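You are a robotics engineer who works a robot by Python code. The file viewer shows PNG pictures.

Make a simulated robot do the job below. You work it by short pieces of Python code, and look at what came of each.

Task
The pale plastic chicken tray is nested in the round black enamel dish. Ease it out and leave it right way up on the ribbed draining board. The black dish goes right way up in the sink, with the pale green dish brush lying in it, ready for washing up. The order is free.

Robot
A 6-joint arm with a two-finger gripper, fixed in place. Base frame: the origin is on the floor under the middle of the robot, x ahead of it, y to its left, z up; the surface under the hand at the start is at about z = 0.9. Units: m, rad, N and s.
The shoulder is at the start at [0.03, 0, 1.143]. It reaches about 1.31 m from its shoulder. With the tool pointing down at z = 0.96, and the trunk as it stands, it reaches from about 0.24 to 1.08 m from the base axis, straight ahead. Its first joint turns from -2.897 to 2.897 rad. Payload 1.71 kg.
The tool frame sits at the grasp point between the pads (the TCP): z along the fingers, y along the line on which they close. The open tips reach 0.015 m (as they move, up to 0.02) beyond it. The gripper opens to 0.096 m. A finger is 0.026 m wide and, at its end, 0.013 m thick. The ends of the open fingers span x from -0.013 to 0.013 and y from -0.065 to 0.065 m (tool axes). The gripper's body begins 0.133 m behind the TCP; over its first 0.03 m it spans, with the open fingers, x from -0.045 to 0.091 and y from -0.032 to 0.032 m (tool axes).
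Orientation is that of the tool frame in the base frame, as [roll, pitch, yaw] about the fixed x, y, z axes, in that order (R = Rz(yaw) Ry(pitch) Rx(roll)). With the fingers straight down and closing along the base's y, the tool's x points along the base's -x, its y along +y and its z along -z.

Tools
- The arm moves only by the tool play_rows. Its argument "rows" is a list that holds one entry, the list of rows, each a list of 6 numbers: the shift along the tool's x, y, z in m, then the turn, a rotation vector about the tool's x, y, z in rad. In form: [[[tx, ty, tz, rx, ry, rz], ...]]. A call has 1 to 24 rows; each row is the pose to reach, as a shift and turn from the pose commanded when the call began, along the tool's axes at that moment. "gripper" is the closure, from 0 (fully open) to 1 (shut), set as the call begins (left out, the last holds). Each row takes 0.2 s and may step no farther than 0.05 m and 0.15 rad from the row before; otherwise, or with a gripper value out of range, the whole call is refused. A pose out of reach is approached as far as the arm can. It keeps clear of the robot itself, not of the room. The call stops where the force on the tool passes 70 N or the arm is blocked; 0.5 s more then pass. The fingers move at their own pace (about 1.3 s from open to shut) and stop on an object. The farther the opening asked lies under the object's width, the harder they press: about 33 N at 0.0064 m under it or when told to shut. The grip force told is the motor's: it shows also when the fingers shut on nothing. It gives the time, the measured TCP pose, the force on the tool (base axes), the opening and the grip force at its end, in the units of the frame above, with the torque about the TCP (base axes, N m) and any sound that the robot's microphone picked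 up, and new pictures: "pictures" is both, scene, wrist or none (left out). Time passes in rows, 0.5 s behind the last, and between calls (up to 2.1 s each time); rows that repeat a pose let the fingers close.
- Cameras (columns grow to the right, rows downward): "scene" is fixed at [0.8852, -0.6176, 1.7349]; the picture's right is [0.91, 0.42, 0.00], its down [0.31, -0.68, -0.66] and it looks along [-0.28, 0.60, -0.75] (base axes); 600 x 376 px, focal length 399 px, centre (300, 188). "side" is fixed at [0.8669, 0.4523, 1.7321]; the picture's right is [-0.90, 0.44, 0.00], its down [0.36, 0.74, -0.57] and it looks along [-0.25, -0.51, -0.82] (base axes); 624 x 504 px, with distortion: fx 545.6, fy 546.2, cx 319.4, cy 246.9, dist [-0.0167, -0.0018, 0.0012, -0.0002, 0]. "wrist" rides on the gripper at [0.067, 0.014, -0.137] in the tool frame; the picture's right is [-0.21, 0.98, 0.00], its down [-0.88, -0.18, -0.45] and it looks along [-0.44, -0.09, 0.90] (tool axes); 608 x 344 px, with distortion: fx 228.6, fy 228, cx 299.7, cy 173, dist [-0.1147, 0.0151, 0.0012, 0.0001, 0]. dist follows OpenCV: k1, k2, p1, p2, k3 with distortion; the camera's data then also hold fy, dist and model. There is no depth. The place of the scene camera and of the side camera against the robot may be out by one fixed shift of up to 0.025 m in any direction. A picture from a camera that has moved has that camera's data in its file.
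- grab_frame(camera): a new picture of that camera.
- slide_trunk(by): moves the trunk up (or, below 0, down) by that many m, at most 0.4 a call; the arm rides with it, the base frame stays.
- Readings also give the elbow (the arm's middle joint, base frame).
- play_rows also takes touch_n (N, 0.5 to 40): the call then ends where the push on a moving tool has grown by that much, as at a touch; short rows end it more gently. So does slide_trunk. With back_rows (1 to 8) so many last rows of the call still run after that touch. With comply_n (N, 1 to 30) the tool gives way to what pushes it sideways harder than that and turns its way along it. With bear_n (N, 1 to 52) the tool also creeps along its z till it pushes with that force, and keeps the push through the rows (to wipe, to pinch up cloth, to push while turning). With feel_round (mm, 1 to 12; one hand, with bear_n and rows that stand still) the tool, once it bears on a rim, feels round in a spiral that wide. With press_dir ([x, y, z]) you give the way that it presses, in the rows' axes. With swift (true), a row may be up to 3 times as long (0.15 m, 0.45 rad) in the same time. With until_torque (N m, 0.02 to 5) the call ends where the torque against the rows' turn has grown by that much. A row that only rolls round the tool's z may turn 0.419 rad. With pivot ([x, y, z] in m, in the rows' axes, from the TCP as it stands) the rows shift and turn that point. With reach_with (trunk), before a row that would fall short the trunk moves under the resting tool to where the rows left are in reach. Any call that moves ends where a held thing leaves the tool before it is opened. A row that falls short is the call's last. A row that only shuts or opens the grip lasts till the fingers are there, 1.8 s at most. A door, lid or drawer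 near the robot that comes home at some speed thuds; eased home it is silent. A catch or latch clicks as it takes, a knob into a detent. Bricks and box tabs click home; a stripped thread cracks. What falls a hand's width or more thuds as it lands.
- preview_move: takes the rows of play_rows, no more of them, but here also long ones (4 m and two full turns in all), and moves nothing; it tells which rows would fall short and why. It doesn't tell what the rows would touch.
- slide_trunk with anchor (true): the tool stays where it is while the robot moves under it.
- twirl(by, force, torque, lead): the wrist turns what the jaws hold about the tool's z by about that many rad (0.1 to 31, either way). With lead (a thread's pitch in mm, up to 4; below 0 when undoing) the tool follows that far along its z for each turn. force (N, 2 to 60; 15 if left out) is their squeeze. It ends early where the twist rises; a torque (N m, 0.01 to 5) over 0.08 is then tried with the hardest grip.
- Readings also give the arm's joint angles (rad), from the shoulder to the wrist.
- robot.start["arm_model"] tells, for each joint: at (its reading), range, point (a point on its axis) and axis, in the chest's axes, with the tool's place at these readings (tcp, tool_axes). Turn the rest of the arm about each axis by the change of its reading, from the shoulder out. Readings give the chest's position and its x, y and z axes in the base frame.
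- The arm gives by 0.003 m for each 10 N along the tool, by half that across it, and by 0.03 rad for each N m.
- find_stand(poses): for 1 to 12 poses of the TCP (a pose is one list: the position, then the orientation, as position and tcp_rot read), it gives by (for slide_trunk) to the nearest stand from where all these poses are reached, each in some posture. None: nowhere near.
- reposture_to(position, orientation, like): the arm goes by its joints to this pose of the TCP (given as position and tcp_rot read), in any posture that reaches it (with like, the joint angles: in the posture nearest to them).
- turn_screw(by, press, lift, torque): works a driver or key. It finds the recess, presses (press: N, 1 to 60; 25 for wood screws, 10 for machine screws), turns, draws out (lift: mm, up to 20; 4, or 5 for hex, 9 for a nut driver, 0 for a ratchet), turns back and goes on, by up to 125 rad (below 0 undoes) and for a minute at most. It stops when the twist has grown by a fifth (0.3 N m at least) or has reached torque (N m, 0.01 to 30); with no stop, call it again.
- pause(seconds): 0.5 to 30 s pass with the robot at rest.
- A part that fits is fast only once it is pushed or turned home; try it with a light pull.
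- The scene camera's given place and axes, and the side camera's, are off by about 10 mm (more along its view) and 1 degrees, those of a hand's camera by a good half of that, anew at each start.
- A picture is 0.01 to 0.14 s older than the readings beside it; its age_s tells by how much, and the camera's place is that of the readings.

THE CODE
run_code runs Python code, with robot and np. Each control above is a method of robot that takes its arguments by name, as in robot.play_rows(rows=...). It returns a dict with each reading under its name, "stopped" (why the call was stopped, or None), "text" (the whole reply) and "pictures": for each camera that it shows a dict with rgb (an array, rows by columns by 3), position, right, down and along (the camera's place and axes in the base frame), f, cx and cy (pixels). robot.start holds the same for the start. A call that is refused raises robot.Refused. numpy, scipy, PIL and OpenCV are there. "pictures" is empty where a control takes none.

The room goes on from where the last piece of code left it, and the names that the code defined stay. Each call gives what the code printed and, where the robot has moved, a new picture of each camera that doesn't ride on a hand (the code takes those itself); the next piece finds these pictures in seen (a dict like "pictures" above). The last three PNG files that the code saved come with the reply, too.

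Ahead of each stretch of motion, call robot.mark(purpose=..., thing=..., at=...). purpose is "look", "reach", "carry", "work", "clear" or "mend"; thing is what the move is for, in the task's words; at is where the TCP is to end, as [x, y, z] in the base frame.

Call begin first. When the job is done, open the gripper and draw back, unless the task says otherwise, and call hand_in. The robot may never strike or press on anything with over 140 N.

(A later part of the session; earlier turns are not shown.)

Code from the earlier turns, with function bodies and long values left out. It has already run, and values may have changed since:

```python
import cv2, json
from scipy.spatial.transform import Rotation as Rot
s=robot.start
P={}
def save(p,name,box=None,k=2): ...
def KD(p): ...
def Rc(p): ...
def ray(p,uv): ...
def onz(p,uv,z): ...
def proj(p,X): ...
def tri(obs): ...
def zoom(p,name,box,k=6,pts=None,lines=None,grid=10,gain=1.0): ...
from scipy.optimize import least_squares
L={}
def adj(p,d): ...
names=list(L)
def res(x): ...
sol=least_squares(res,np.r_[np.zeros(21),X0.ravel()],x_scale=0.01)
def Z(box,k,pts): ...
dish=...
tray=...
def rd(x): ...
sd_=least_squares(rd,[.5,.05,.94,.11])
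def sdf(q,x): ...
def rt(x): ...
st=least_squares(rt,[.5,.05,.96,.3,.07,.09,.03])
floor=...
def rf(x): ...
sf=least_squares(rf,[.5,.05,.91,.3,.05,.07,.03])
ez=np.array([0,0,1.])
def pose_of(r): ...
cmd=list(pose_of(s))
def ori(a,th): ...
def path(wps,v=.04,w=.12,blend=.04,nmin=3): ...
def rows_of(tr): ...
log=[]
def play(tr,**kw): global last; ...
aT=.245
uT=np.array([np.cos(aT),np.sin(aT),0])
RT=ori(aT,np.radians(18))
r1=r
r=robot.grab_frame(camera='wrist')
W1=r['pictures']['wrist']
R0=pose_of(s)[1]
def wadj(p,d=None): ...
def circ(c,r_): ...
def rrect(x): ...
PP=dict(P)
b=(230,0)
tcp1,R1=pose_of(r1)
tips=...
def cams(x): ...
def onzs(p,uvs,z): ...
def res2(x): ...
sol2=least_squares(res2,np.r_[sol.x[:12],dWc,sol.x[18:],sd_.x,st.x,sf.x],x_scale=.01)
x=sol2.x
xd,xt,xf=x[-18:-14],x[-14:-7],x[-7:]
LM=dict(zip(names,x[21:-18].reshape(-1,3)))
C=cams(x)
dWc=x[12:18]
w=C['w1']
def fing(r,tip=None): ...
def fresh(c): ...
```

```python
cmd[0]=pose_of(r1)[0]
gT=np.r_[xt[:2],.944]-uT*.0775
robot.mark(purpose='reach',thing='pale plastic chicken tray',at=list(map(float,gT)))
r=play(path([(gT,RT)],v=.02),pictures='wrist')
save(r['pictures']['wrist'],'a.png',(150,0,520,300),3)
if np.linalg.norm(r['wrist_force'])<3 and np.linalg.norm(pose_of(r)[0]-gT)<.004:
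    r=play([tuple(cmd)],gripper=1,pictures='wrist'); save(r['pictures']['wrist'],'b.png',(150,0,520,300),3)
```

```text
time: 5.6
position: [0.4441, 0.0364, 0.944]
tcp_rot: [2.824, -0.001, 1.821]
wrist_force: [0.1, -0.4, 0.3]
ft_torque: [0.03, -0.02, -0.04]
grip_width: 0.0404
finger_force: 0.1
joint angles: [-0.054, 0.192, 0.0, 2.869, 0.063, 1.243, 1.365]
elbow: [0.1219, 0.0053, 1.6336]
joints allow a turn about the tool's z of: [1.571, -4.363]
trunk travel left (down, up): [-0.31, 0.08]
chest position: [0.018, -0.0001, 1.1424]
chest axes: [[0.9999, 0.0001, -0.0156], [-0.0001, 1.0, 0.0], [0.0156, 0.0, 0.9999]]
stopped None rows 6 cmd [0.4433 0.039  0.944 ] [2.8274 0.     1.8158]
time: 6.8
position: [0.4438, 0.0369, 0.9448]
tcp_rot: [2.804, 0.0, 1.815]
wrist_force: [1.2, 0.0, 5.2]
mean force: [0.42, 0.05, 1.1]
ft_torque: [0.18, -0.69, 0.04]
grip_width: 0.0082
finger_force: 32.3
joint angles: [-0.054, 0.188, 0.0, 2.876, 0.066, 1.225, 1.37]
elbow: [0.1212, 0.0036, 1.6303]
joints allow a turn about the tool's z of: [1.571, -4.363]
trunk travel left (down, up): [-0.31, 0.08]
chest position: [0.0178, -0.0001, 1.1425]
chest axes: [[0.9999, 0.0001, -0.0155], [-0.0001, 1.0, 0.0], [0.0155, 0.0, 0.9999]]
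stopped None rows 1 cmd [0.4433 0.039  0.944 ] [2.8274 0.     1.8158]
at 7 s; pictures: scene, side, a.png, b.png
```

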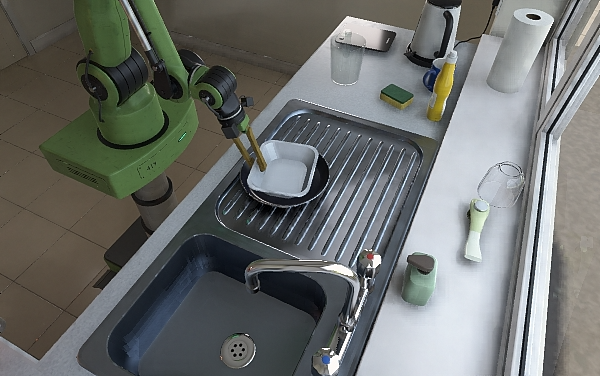

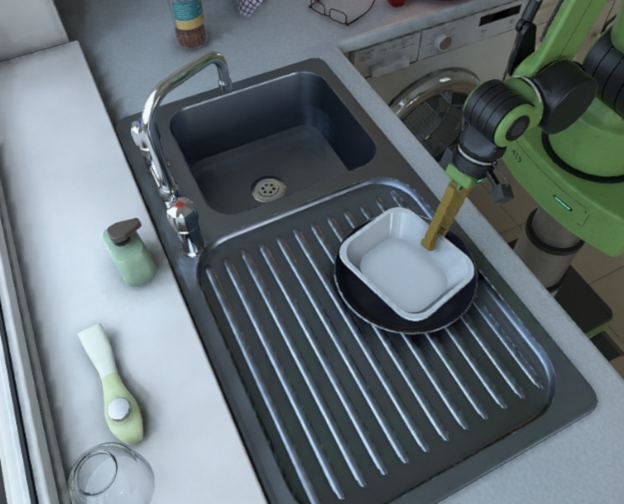

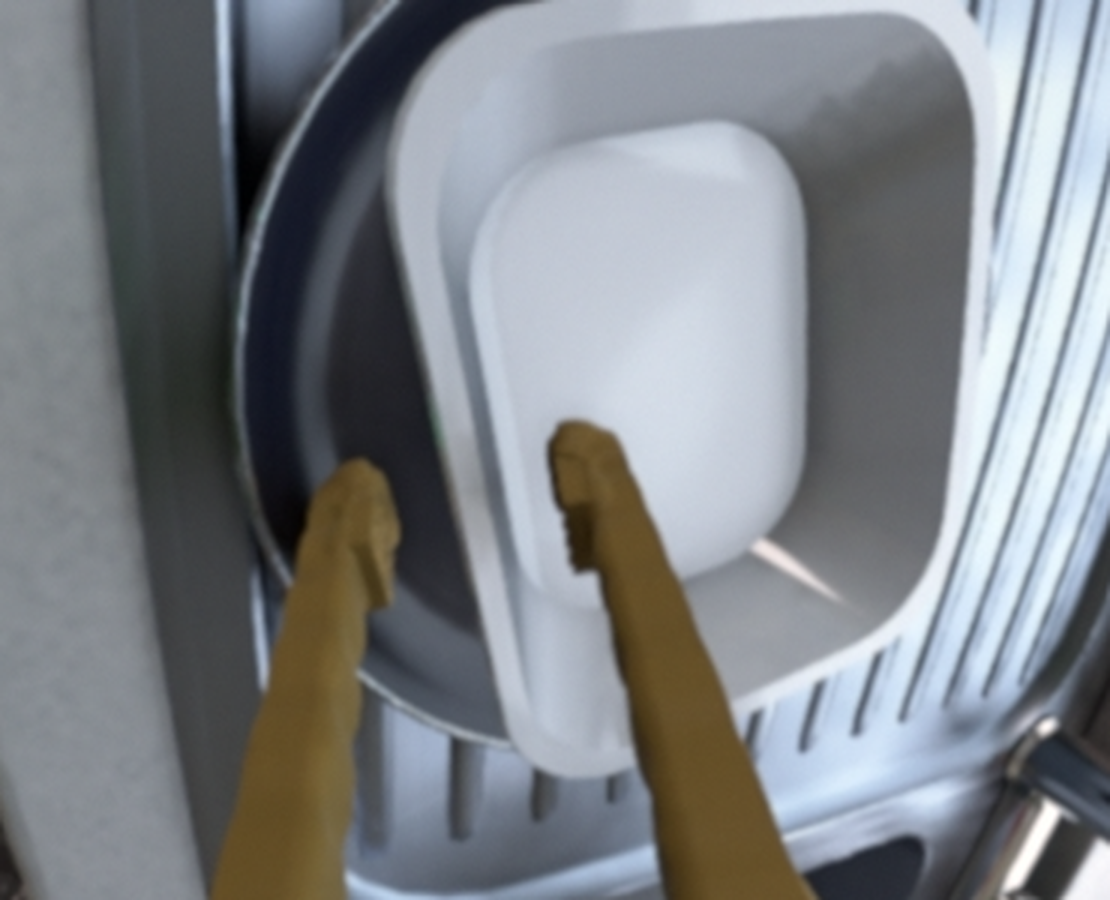

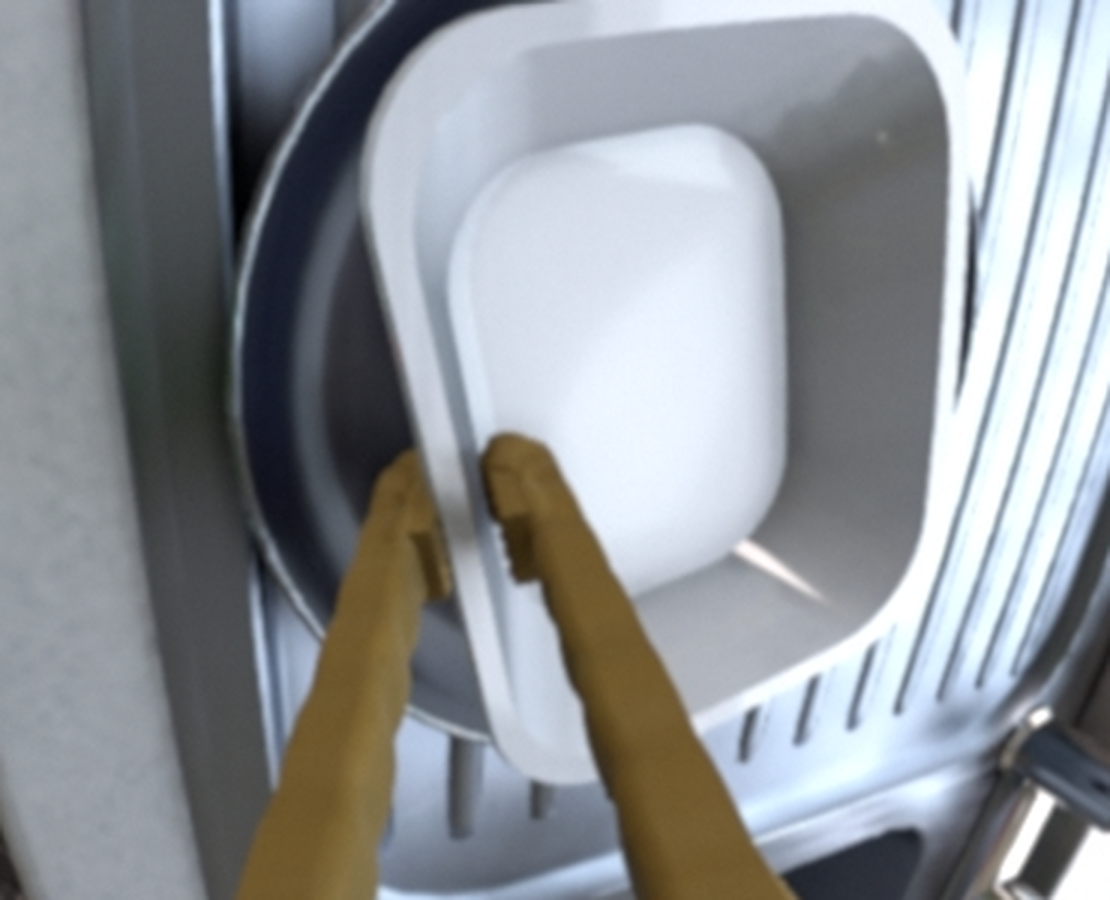

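```python
robot.mark(purpose='carry',thing='pale plastic chicken tray',at=[0.64,0.23,0.945])
r=play(path([(gT+[0,0,.045],ori(aT,np.radians(28))),(gT+[.012,.012,.085],ori(aT,np.radians(28)))],v=.014,w=.06,blend=.015),pictures='wrist')
save(r['pictures']['wrist'],'b.png',(150,0,520,300),3)
```

```text
time: 9.1
position: [0.4557, 0.0481, 1.028]
tcp_rot: [2.657, 0.0, 1.815]
wrist_force: [-0.2, -0.5, -0.1]
ft_torque: [-0.02, 0.03, 0.01]
grip_width: 0.0061
finger_force: 32.3
joint angles: [-0.068, -0.133, 0.0, 2.546, 0.091, 1.079, 1.372]
elbow: [-0.0383, -0.005, 1.6402]
joints allow a turn about the tool's z of: [1.571, -4.363]
trunk travel left (down, up): [-0.31, 0.08]
chest position: [0.0178, -0.0001, 1.1424]
chest axes: [[0.9999, 0.0001, -0.0155], [-0.0001, 1.0, 0.0], [0.0155, 0.0, 0.9999]]
stopped None rows 9 cmd [0.4553 0.051  1.029 ] [2.6529 0.     1.8158]
at 9 s; pictures: scene, side, b.png
```

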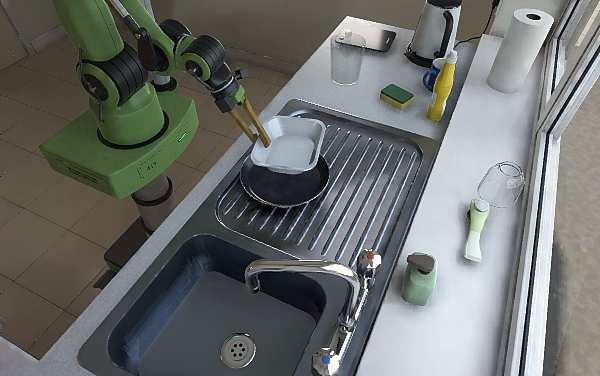

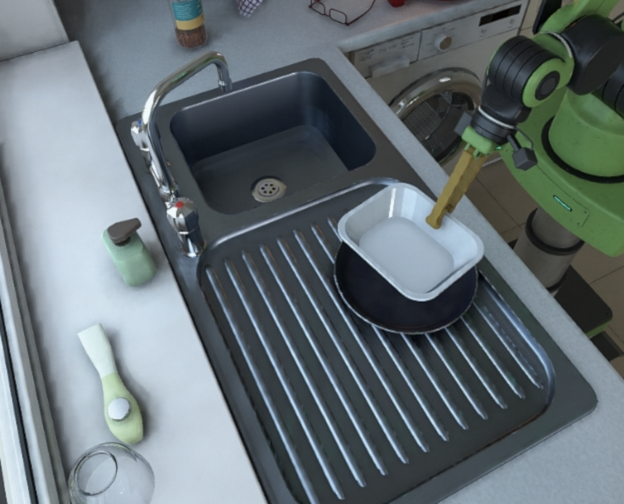

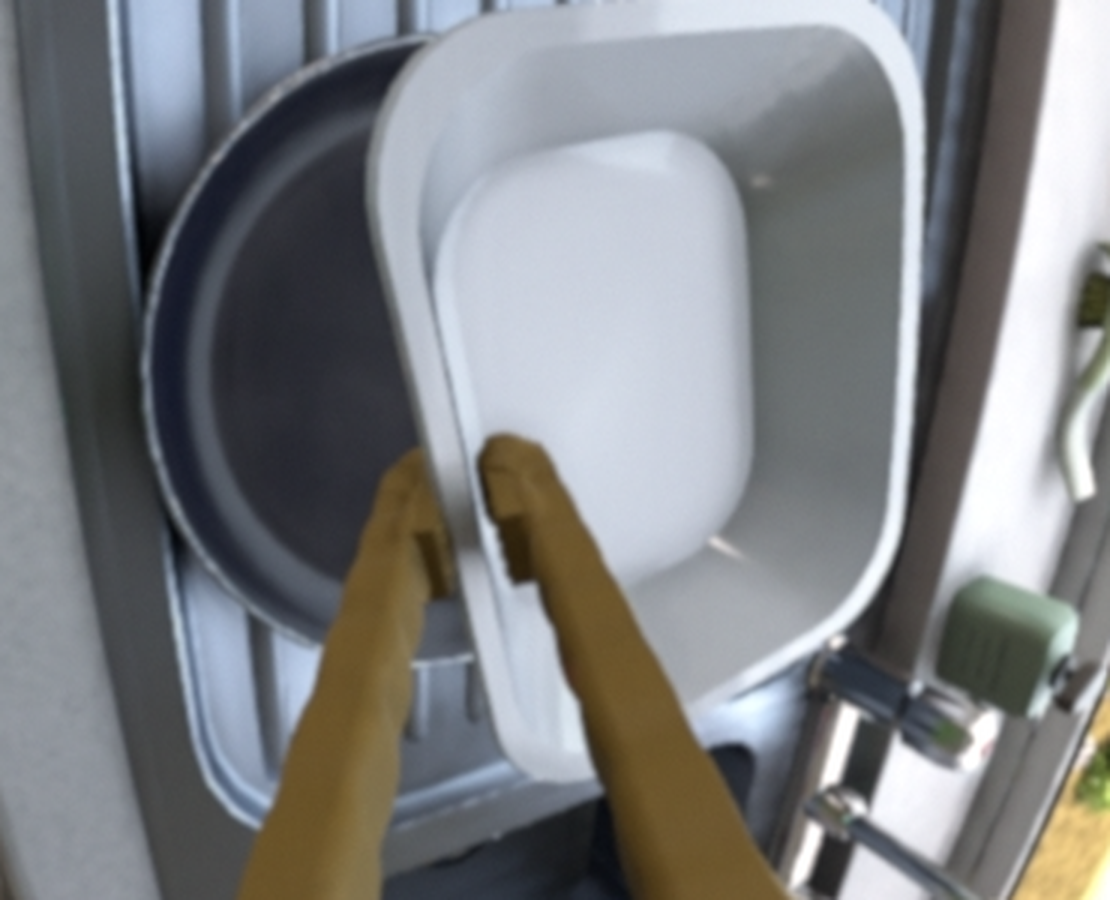

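```python
w=wadj(r['pictures']['wrist']); W2=r['pictures']['wrist']; qs=fresh('side'); qc=fresh('scene')
obs=[(w,Z((150,0),3,[(368,190),(385,100),(430,42),(500,13),(400,350),(440,520),(478,680),(500,750),(545,780),(925,150),(921,300),(912,480),(880,590),(820,642),(740,687),(905,50)])),
     (qs,[(338,229),(352,209),(380,191),(399,183),(415,187),(460,222),(484,248),(478,262),(450,284),(421,301),(403,294),(370,265),(345,242)]),
     (qc,[(281,116),(310,119),(326,128),(318,158),(300,174),(270,170),(252,158)])]
def rtp(y):
    R=Rot.from_euler('ZYX',[y[3],y[4],y[5]]); n=R.apply(ez); o=[]
    for p,uvs in obs:
        for uv in uvs:
            a,d=ray(p,uv); q=a+d*((y[:3]-a)@n)/(d@n); o.append(sdf(R.inv().apply(q-y[:3]),np.r_[0,0,0,0,xt[4:]])*(2 if p is w else 1))
    return np.array(o)
f=least_squares(rtp,[.53,.07,1.03,.245,0,0]);print(f.x,np.std(f.fun),np.degrees(f.x[3:]))
rim=Rot.from_euler('ZYX',f.x[3:]).apply(rrect(np.r_[0,0,0,0,xt[4:]]))+f.x[:3]
zoom(qs,'a.png',(320,165,500,345),5,lines=[proj(qs,rim)],grid=20)
zoom(w,'b.png',(150,0,520,300),3,lines=[proj(w,rim),proj(w,circ(xd,xd[3]))],grid=20)
```

```text
[ 0.5279  0.0667  1.0353  0.2449 -0.074   0.0008] 0.00317164925633807 [14.0303 -4.2394  0.0483]
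at 9 s; pictures: a.png, b.png
```

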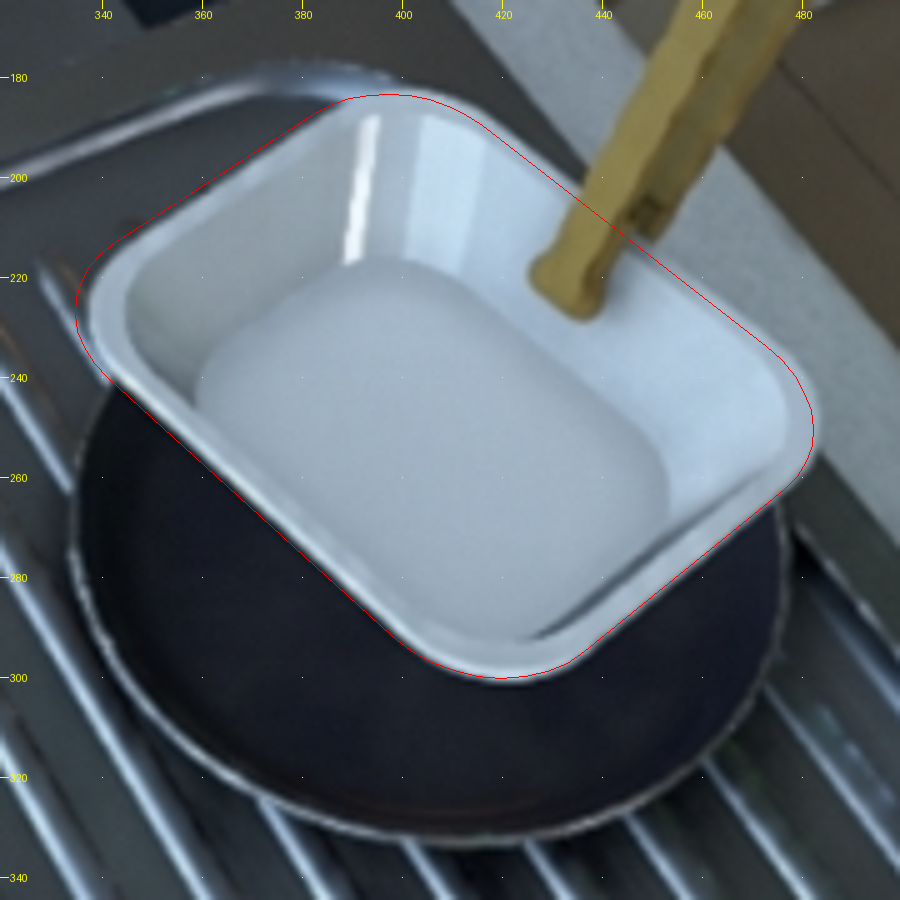

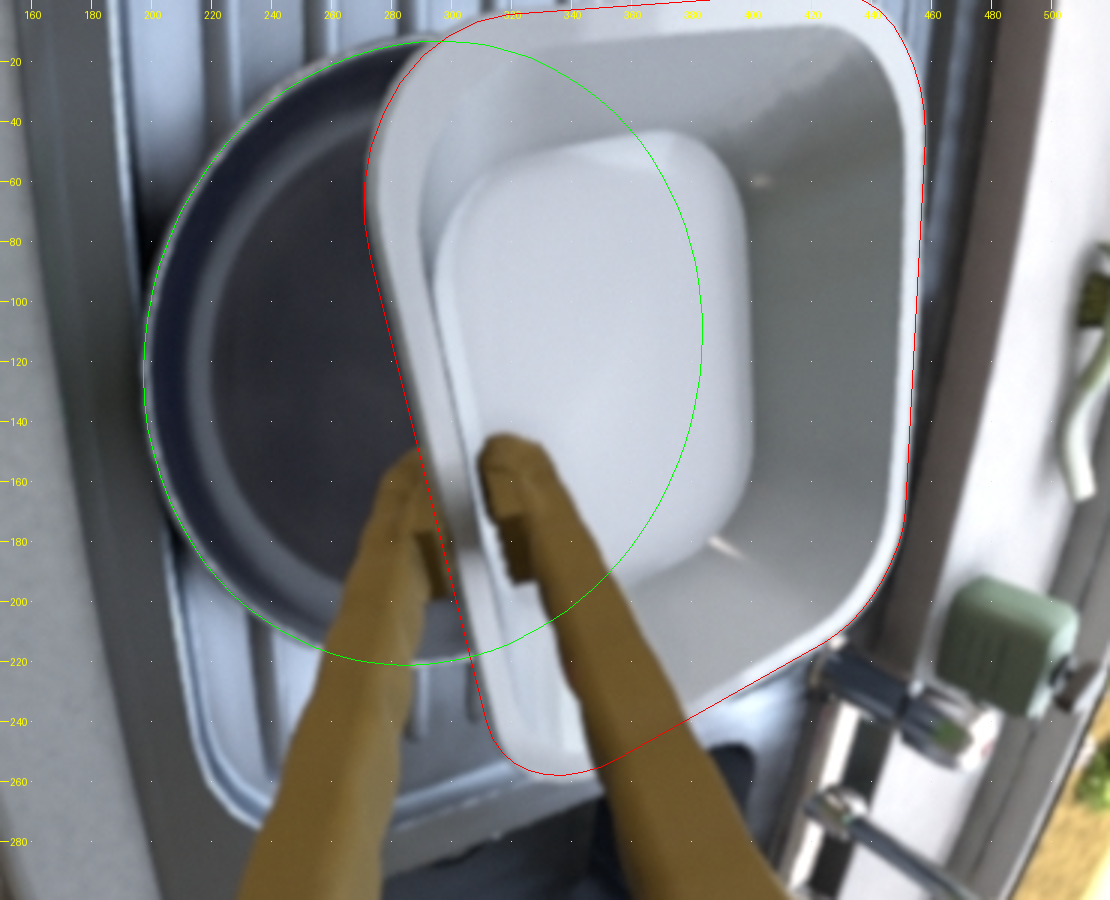

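```python
RP=ori(aT,np.radians(24.5)); pP=np.array([.639,.212,.941])
robot.mark(purpose='carry',thing='pale plastic chicken tray',at=list(map(float,pP)))
r=play(path([(pP+[-.01,-.01,.075],RP),(pP+[0,0,.012],RP)],v=.035,blend=.04))
r=play(path([(pP+[0,0,-.008],RP)],v=.004),touch_n=2,pictures='wrist')
save(r['pictures']['wrist'],'b.png')
```

```text
time: 11.8
position: [0.6387, 0.21, 0.9531]
tcp_rot: [2.71, 0.002, 1.819]
wrist_force: [1.0, -0.2, -0.2]
ft_torque: [0.01, 0.01, -0.02]
grip_width: 0.0061
finger_force: 32.0
joint angles: [-0.361, 0.424, 0.0, 2.656, -0.059, 1.127, 1.696]
elbow: [0.2226, 0.0699, 1.5968]
joints allow a turn about the tool's z of: [1.222, -4.712]
trunk travel left (down, up): [-0.31, 0.08]
chest position: [0.018, -0.0001, 1.1424]
chest axes: [[0.9999, 0.0, -0.0156], [0.0, 1.0, 0.0], [0.0156, 0.0, 0.9999]]
stopped None rows 11 cmd [0.639 0.212 0.953] [2.714  0.     1.8158]
time: 13.5
position: [0.6382, 0.2095, 0.9385]
tcp_rot: [2.703, 0.002, 1.818]
wrist_force: [1.1, -0.3, 1.0]
ft_torque: [-0.03, 0.05, 0.01]
grip_width: 0.0061
finger_force: 31.7
joint angles: [-0.361, 0.456, 0.0, 2.693, -0.061, 1.121, 1.698]
elbow: [0.2372, 0.0767, 1.5935]
joints allow a turn about the tool's z of: [1.222, -4.712]
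trunk travel left (down, up): [-0.31, 0.08]
chest position: [0.018, -0.0001, 1.1424]
chest axes: [[0.9999, 0.0, -0.0157], [0.0, 1.0, 0.0], [0.0157, 0.0, 0.9999]]
stopped in row 6: the force on the tool changed by as much as was asked; the commanded pose now lies on the row's line, as far along as the tool got
stopped stopped in row 6: the force on the tool changed by as much as was asked; the commanded pose now lies on the row's line, as far along as the tool got rows 7 cmd [0.6382 0.2095 0.9385] [2.703 0.002 1.818]
at 14 s; pictures: scene, side, b.png
```

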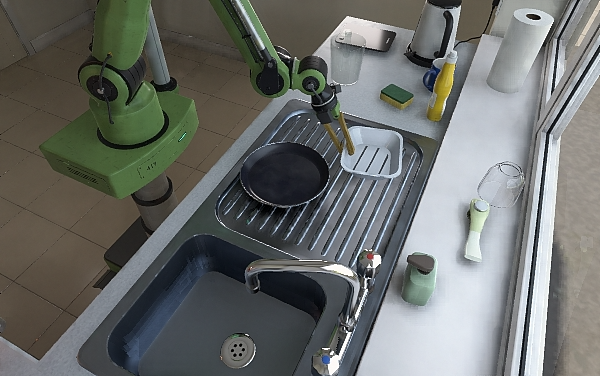

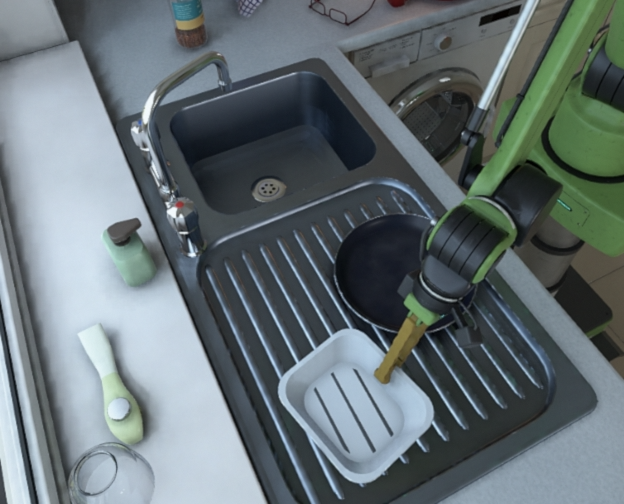

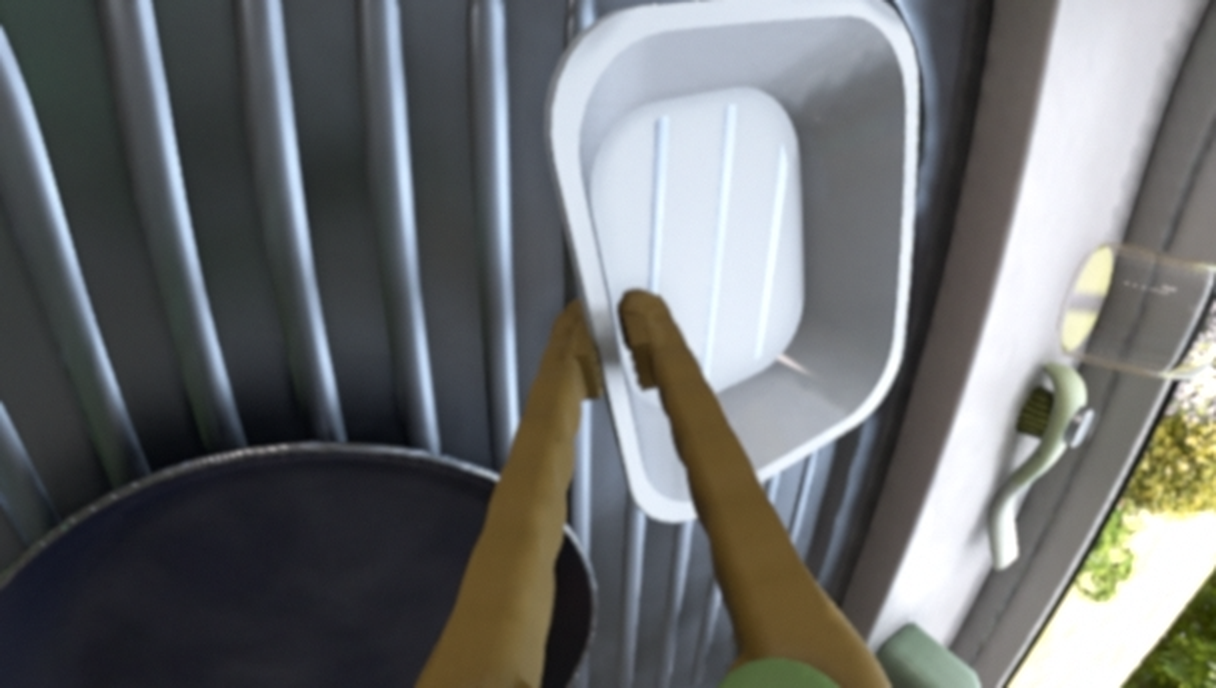

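```python
cmd[:]=[np.array([.639,.212,.938]),RP]
W3=r['pictures']['wrist']; r3=r
qs=fresh('side'); qc=fresh('scene')
def avg(c,n=6):
    q=fresh(c); q['rgb']=np.mean([robot.grab_frame(camera=c)['pictures'][c]['rgb'] for _ in range(n)],0).astype(np.uint8); return q
qs=avg('side');qc=avg('scene')
zoom(qs,'a.png',(320,195,500,345),6,gain=2,grid=20)
zoom(qc,'b.png',(230,125,345,220),9,gain=2,grid=20)
w=wadj(W2)
zoom(w,'c.png',(180,0,330,240),4.5,gain=1.5,grid=20,lines=[proj(w,circ(np.r_[xd[:2],.897],rr))[35:50] for rr in(.09,.1,.11)])
```

```text
at 14 s; pictures: a.png, b.png, c.png
```

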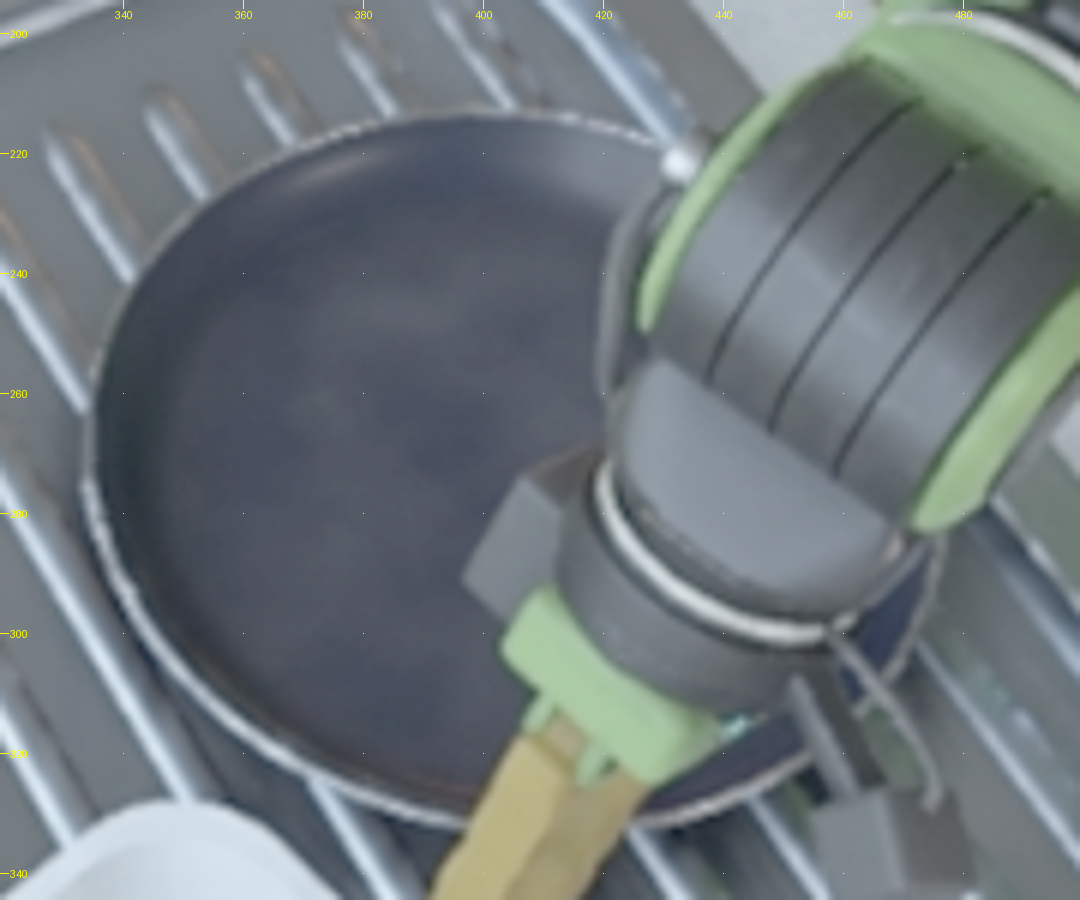

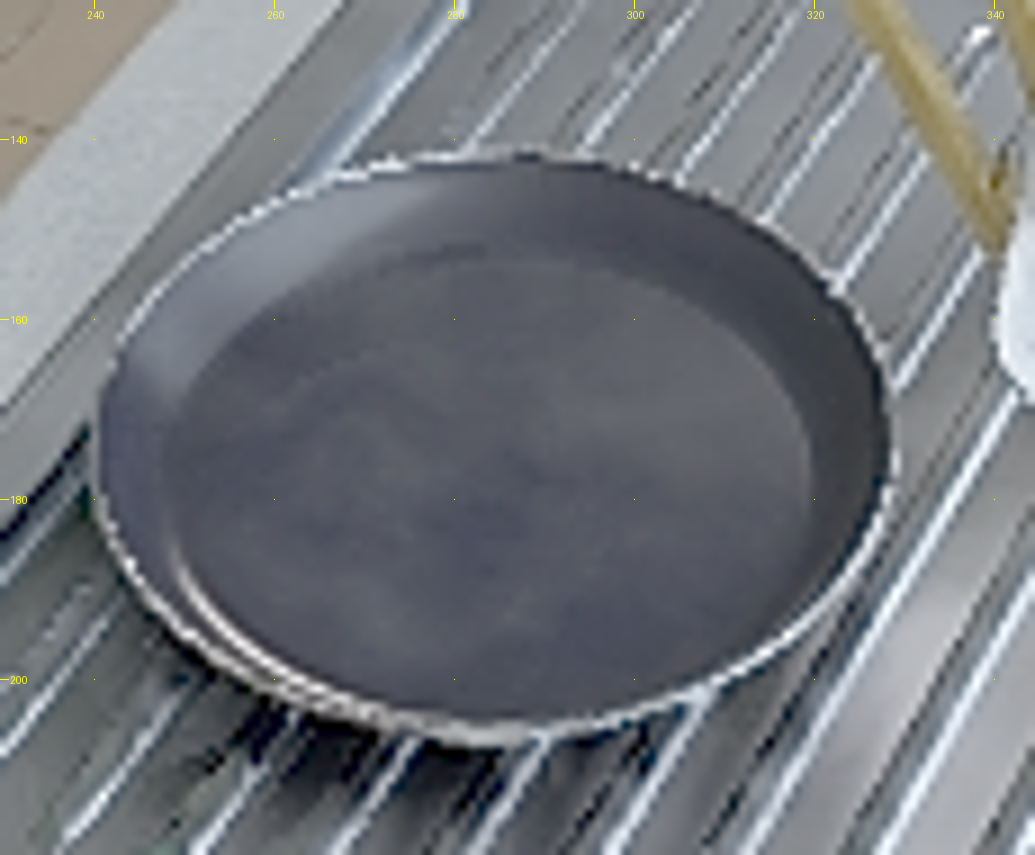

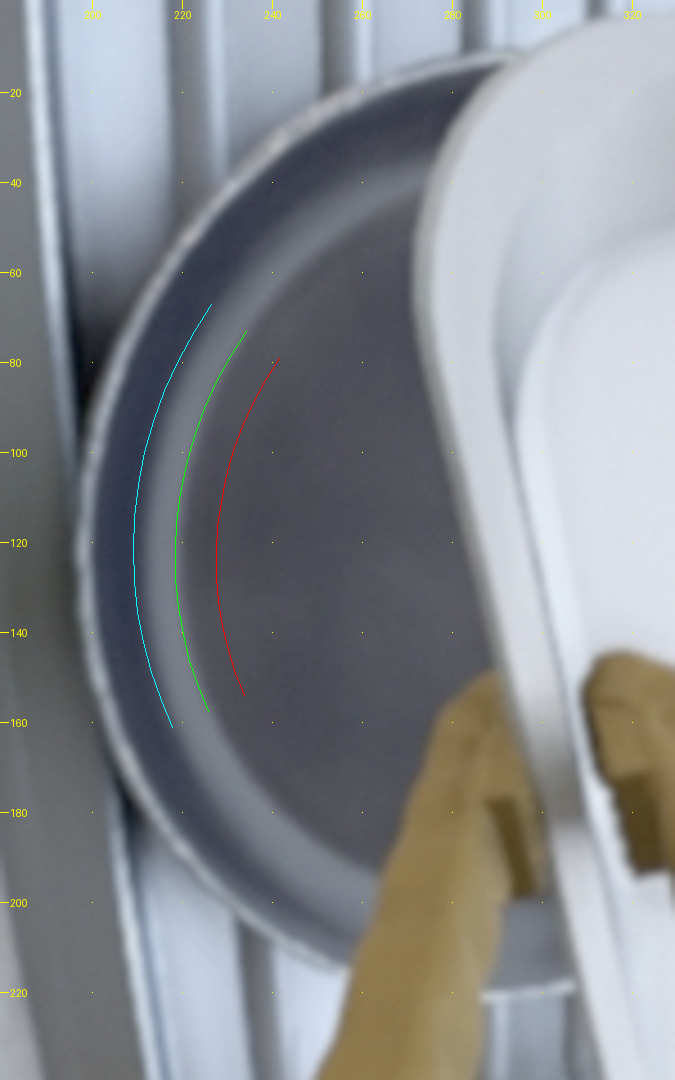

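```python
D=[s]+log
def rk(y):
    o=[]
    for r_ in D:
        p,R=pose_of(r_); q=r_['joint angles']; e=np.array(r_['elbow']); A=np.array(r_['chest axes']).T
        u=np.array([np.cos(-q[0]),np.sin(-q[0]),0]); v=np.cross(ez,u)
        o+=list(e+A@(u*(y[1]*np.sin(q[3])+y[2])+ez*(y[1]*np.cos(q[3])+y[3])+v*y[4])-(p-R.apply([0,0,y[0]])))
    return np.array(o)
f=least_squares(rk,[.25,.46,.12,0,0]);print(f.x,np.std(f.fun))
f=least_squares(lambda y:rk(np.r_[.252,y]),[.46,.12,0,0]);print(f.x,np.std(f.fun))
zoom(qc,'a.png',(200,0,400,180),6,grid=20)
zoom(qs,'b.png',(150,50,400,240),5,gain=1.8,grid=20)
zoom(qc,'c.png',(70,210,350,376),4.5,gain=1.8,grid=20)
```

```text
[ 0.269   0.4643  0.1182  0.0172 -0.0051] 0.003701819618957576
[ 0.4594  0.1263 -0.0026 -0.0048] 0.003915326864380577
at 14 s; pictures: a.png, b.png, c.png
```

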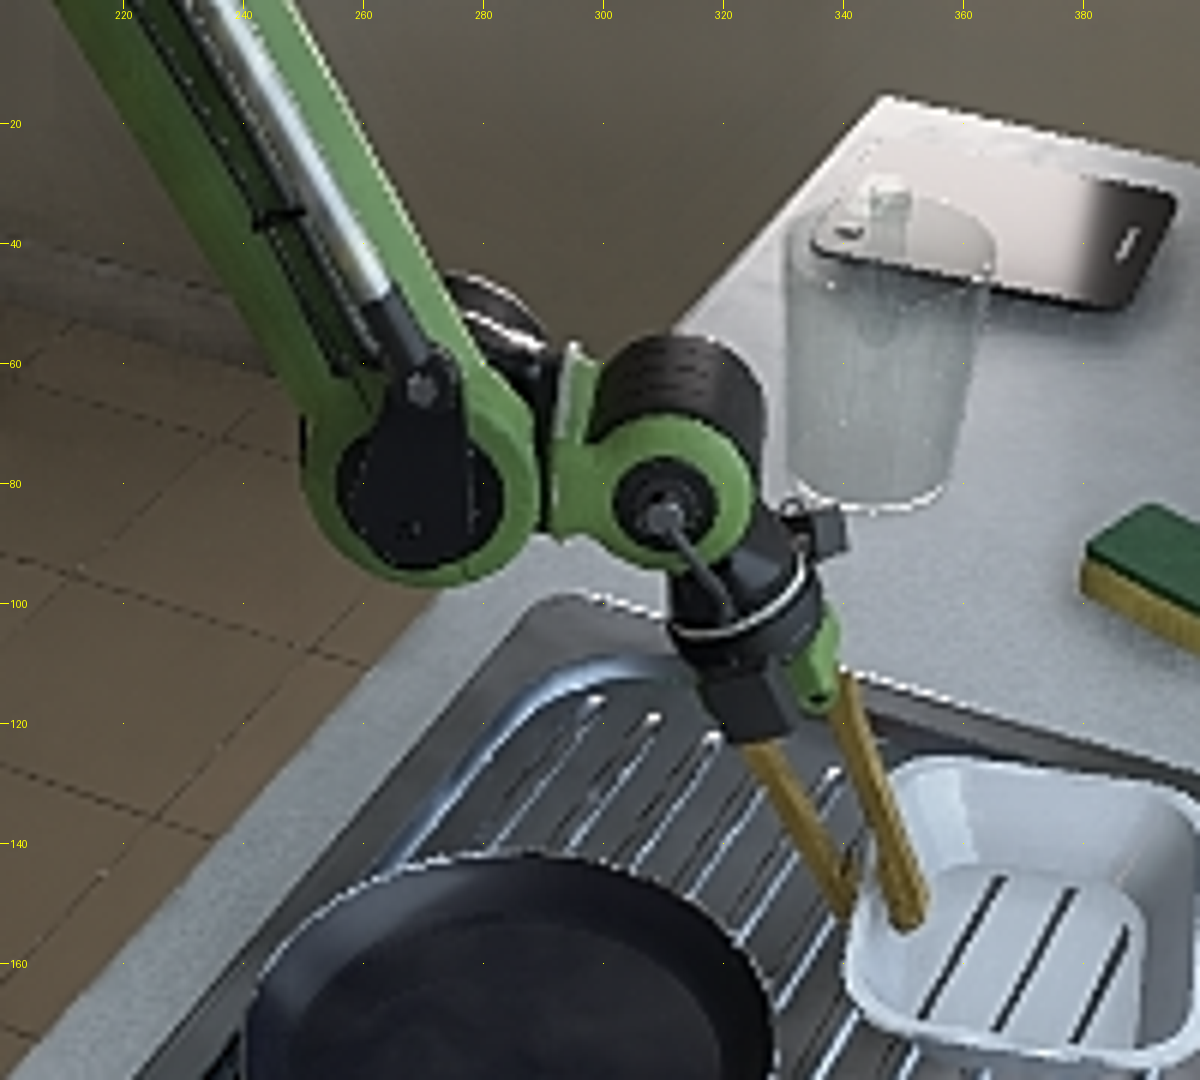

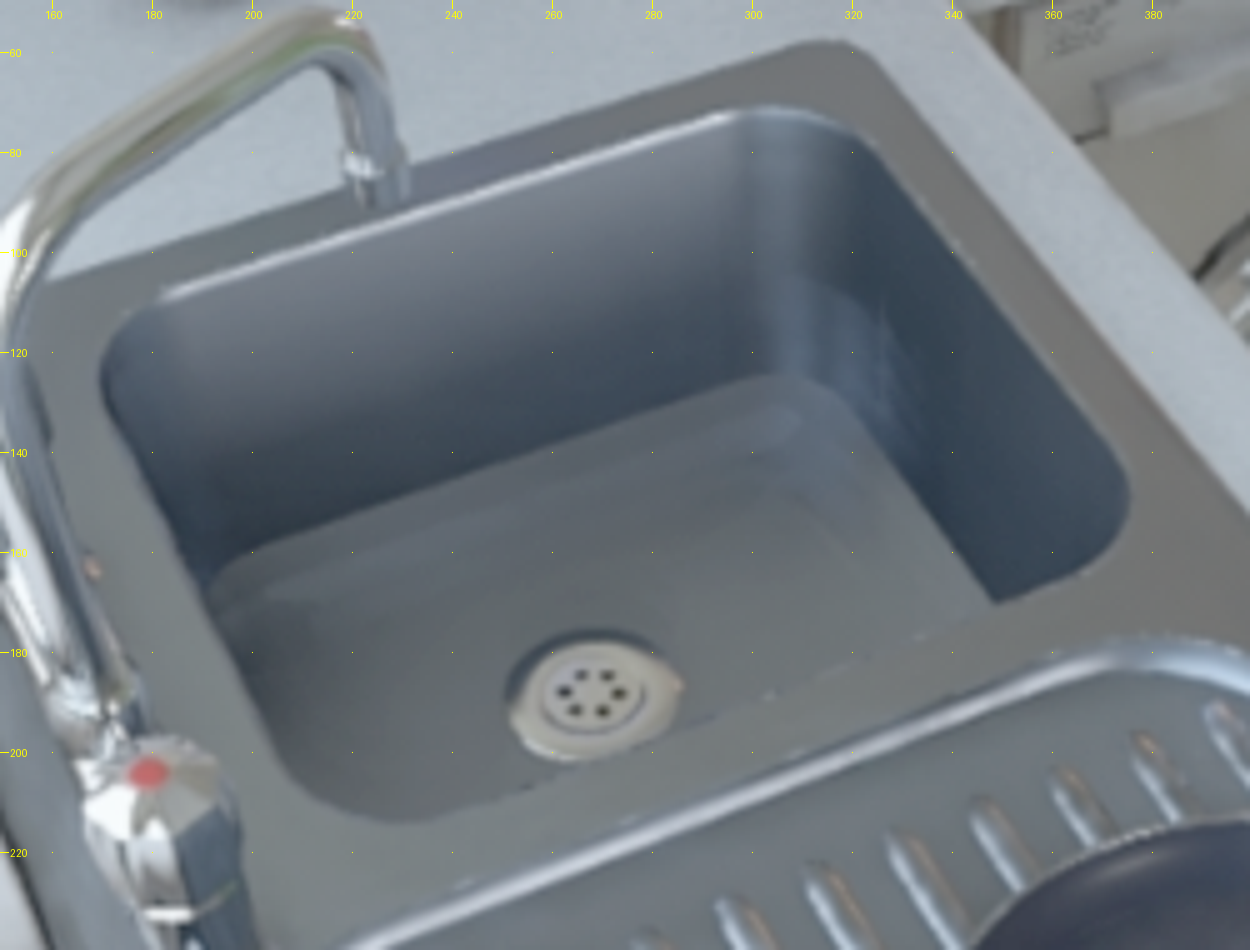

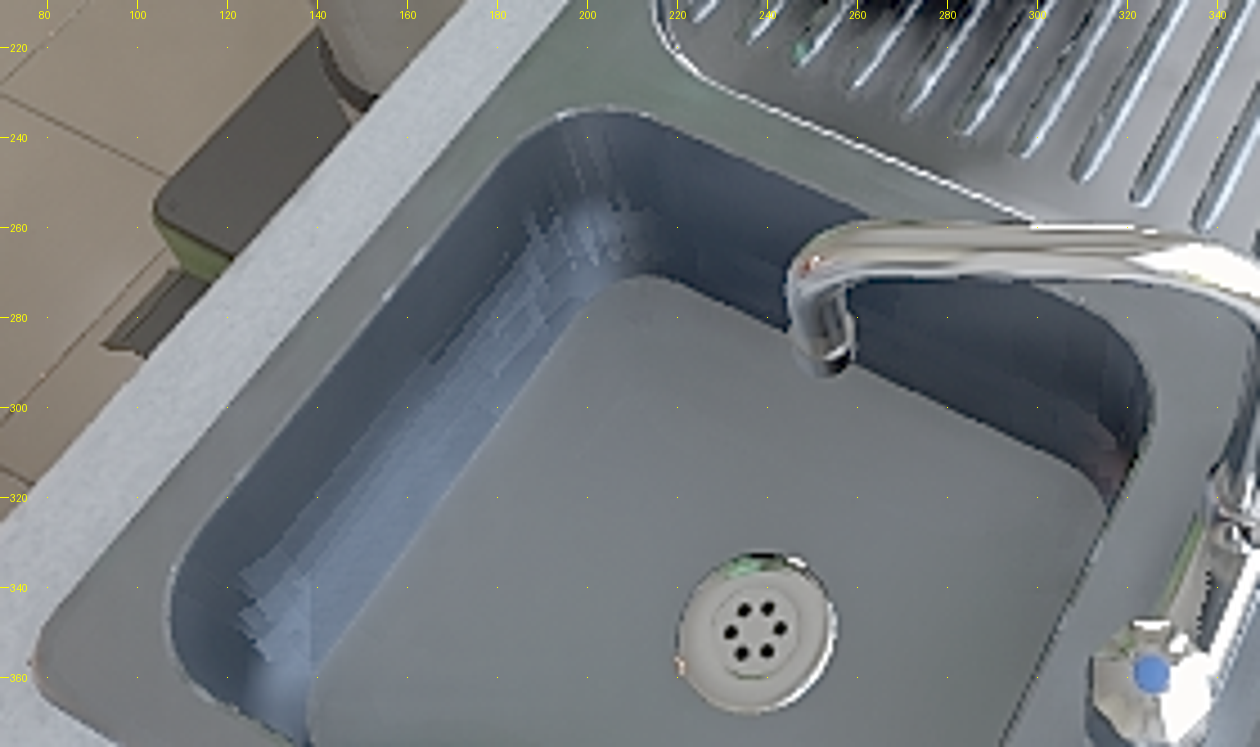

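```python
srim={'side':Z((150,50),5,[(100,380),(125,320),(170,293),(450,202),(720,115),(790,108),(870,140),(960,255),(1060,380),(1130,490),(1095,565),(1000,602),(800,685),(530,785),(410,822),(310,795),(240,660),(170,530)]),
'scene':Z((70,210),4.5,[(610,107),(540,128),(480,185),(385,297),(245,470),(185,545),(167,620),(205,697),(290,738),(700,138),(850,207),(1080,298),(1150,370),(1140,450),(1080,580),(1005,740)]),
'wrist':Z((0,20),3.5,[(38,470),(150,412),(290,369),(350,410),(430,530),(520,690),(550,765),(450,803),(310,816),(255,795),(150,660),(60,535)])}
sfl={'side':Z((150,50),5,[(235,562),(500,467),(740,380),(790,373),(840,397),(920,500),(995,600)]),
'scene':Z((70,210),4.5,[(640,277),(590,300),(500,420),(400,555),(320,670),(310,720),(700,291),(780,327),(900,385),(1060,460),(1103,495)])}
def fitrr(ob,x0):
    f=least_squares(lambda y:np.array([sdf(q,y) for c in ob for q in onzs(C[c],ob[c],y[2])]),x0);print(f.x,np.std(f.fun));return f.x
xs=fitrr(srim,[.58,-.37,.9,0,.19,.165,.05]); xsf=fitrr(sfl,[.58,-.37,.75,0,.175,.155,.04])
print('counter edge',onzs(C['side'],[(343,50),(400,117),(500,227),(600,351)],.902),onzs(C['side'],[(350,42),(450,15)],.902))
def cyl(c,a,r_,h,n=20,m=3):
    a=a/np.linalg.norm(a); b=np.cross(a,[.3,.5,.8]); b/=np.linalg.norm(b); d=np.cross(a,b); t=np.linspace(0,2*np.pi,n)
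    return [c+a*k+r_*(np.outer(np.cos(t),b)+np.outer(np.sin(t),d)) for k in np.linspace(-h,h,m)]
def box(p,R,lo,hi,m=3):
    return [p+R.apply([[lo[0],lo[1],z],[hi[0],lo[1],z],[hi[0],hi[1],z],[lo[0],hi[1],z],[lo[0],lo[1],z]]) for z in np.linspace(lo[2],hi[2],m)]
def body(p,R,g=.004):
    z=R.apply(ez); wc=p-z*.252; u=np.r_[wc[:2]-[.03,0],0]; u/=np.linalg.norm(u); v=np.cross(ez,u); ax=np.cross(u,z)
    o={'pitch':cyl(wc,ax,.04,.043),'roll':cyl(p-z*.18,z,.034,.03,m=5),'fore':cyl(wc-u*.118,v,.056,.062),'link':cyl(wc-u*.05,u,.04,.015),
       'cam':box(p,R,[.052,-.006,-.168],[.091,.032,-.133]),'body':box(p,R,[-.02,-.034,-.16],[.02,.034,-.125]),'servo':box(p,R,[-.046,-.016,-.17],[-.02,.016,-.13])}
    o['fing']=[p+R.apply([[sx*.01,sg*y,zz] for y,zz in zip(np.linspace(g/2+.016,.033,8),np.linspace(0,-.13,8))]) for sx in(-1,1) for sg in(-1,1)]
    return o
B=body(*pose_of(r3)); ls=[l for k in B for l in B[k]]
zoom(qc,'a.png',(230,20,380,170),7,grid=20,lines=[proj(qc,l) for l in ls])
zoom(qs,'b.png',(360,130,600,400),4,grid=20,lines=[proj(qs,l) for l in ls])
```

```text
[ 0.5823 -0.3673  0.9118 -0.007   0.1863  0.1699  0.0587] 0.002682612804477893
[ 0.5844 -0.3686  0.7528 -0.0055  0.1747  0.1556  0.0447] 0.000962918681621913
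counter edge [[ 0.3011 -0.5635  0.902 ]
 [ 0.3046 -0.2922  0.902 ]
 [ 0.2976  0.0524  0.902 ]
 [ 0.3089  0.3282  0.902 ]] [[ 0.2703 -0.584   0.902 ]
 [-0.0159 -0.5637  0.902 ]]
at 14 s; pictures: a.png, b.png
```

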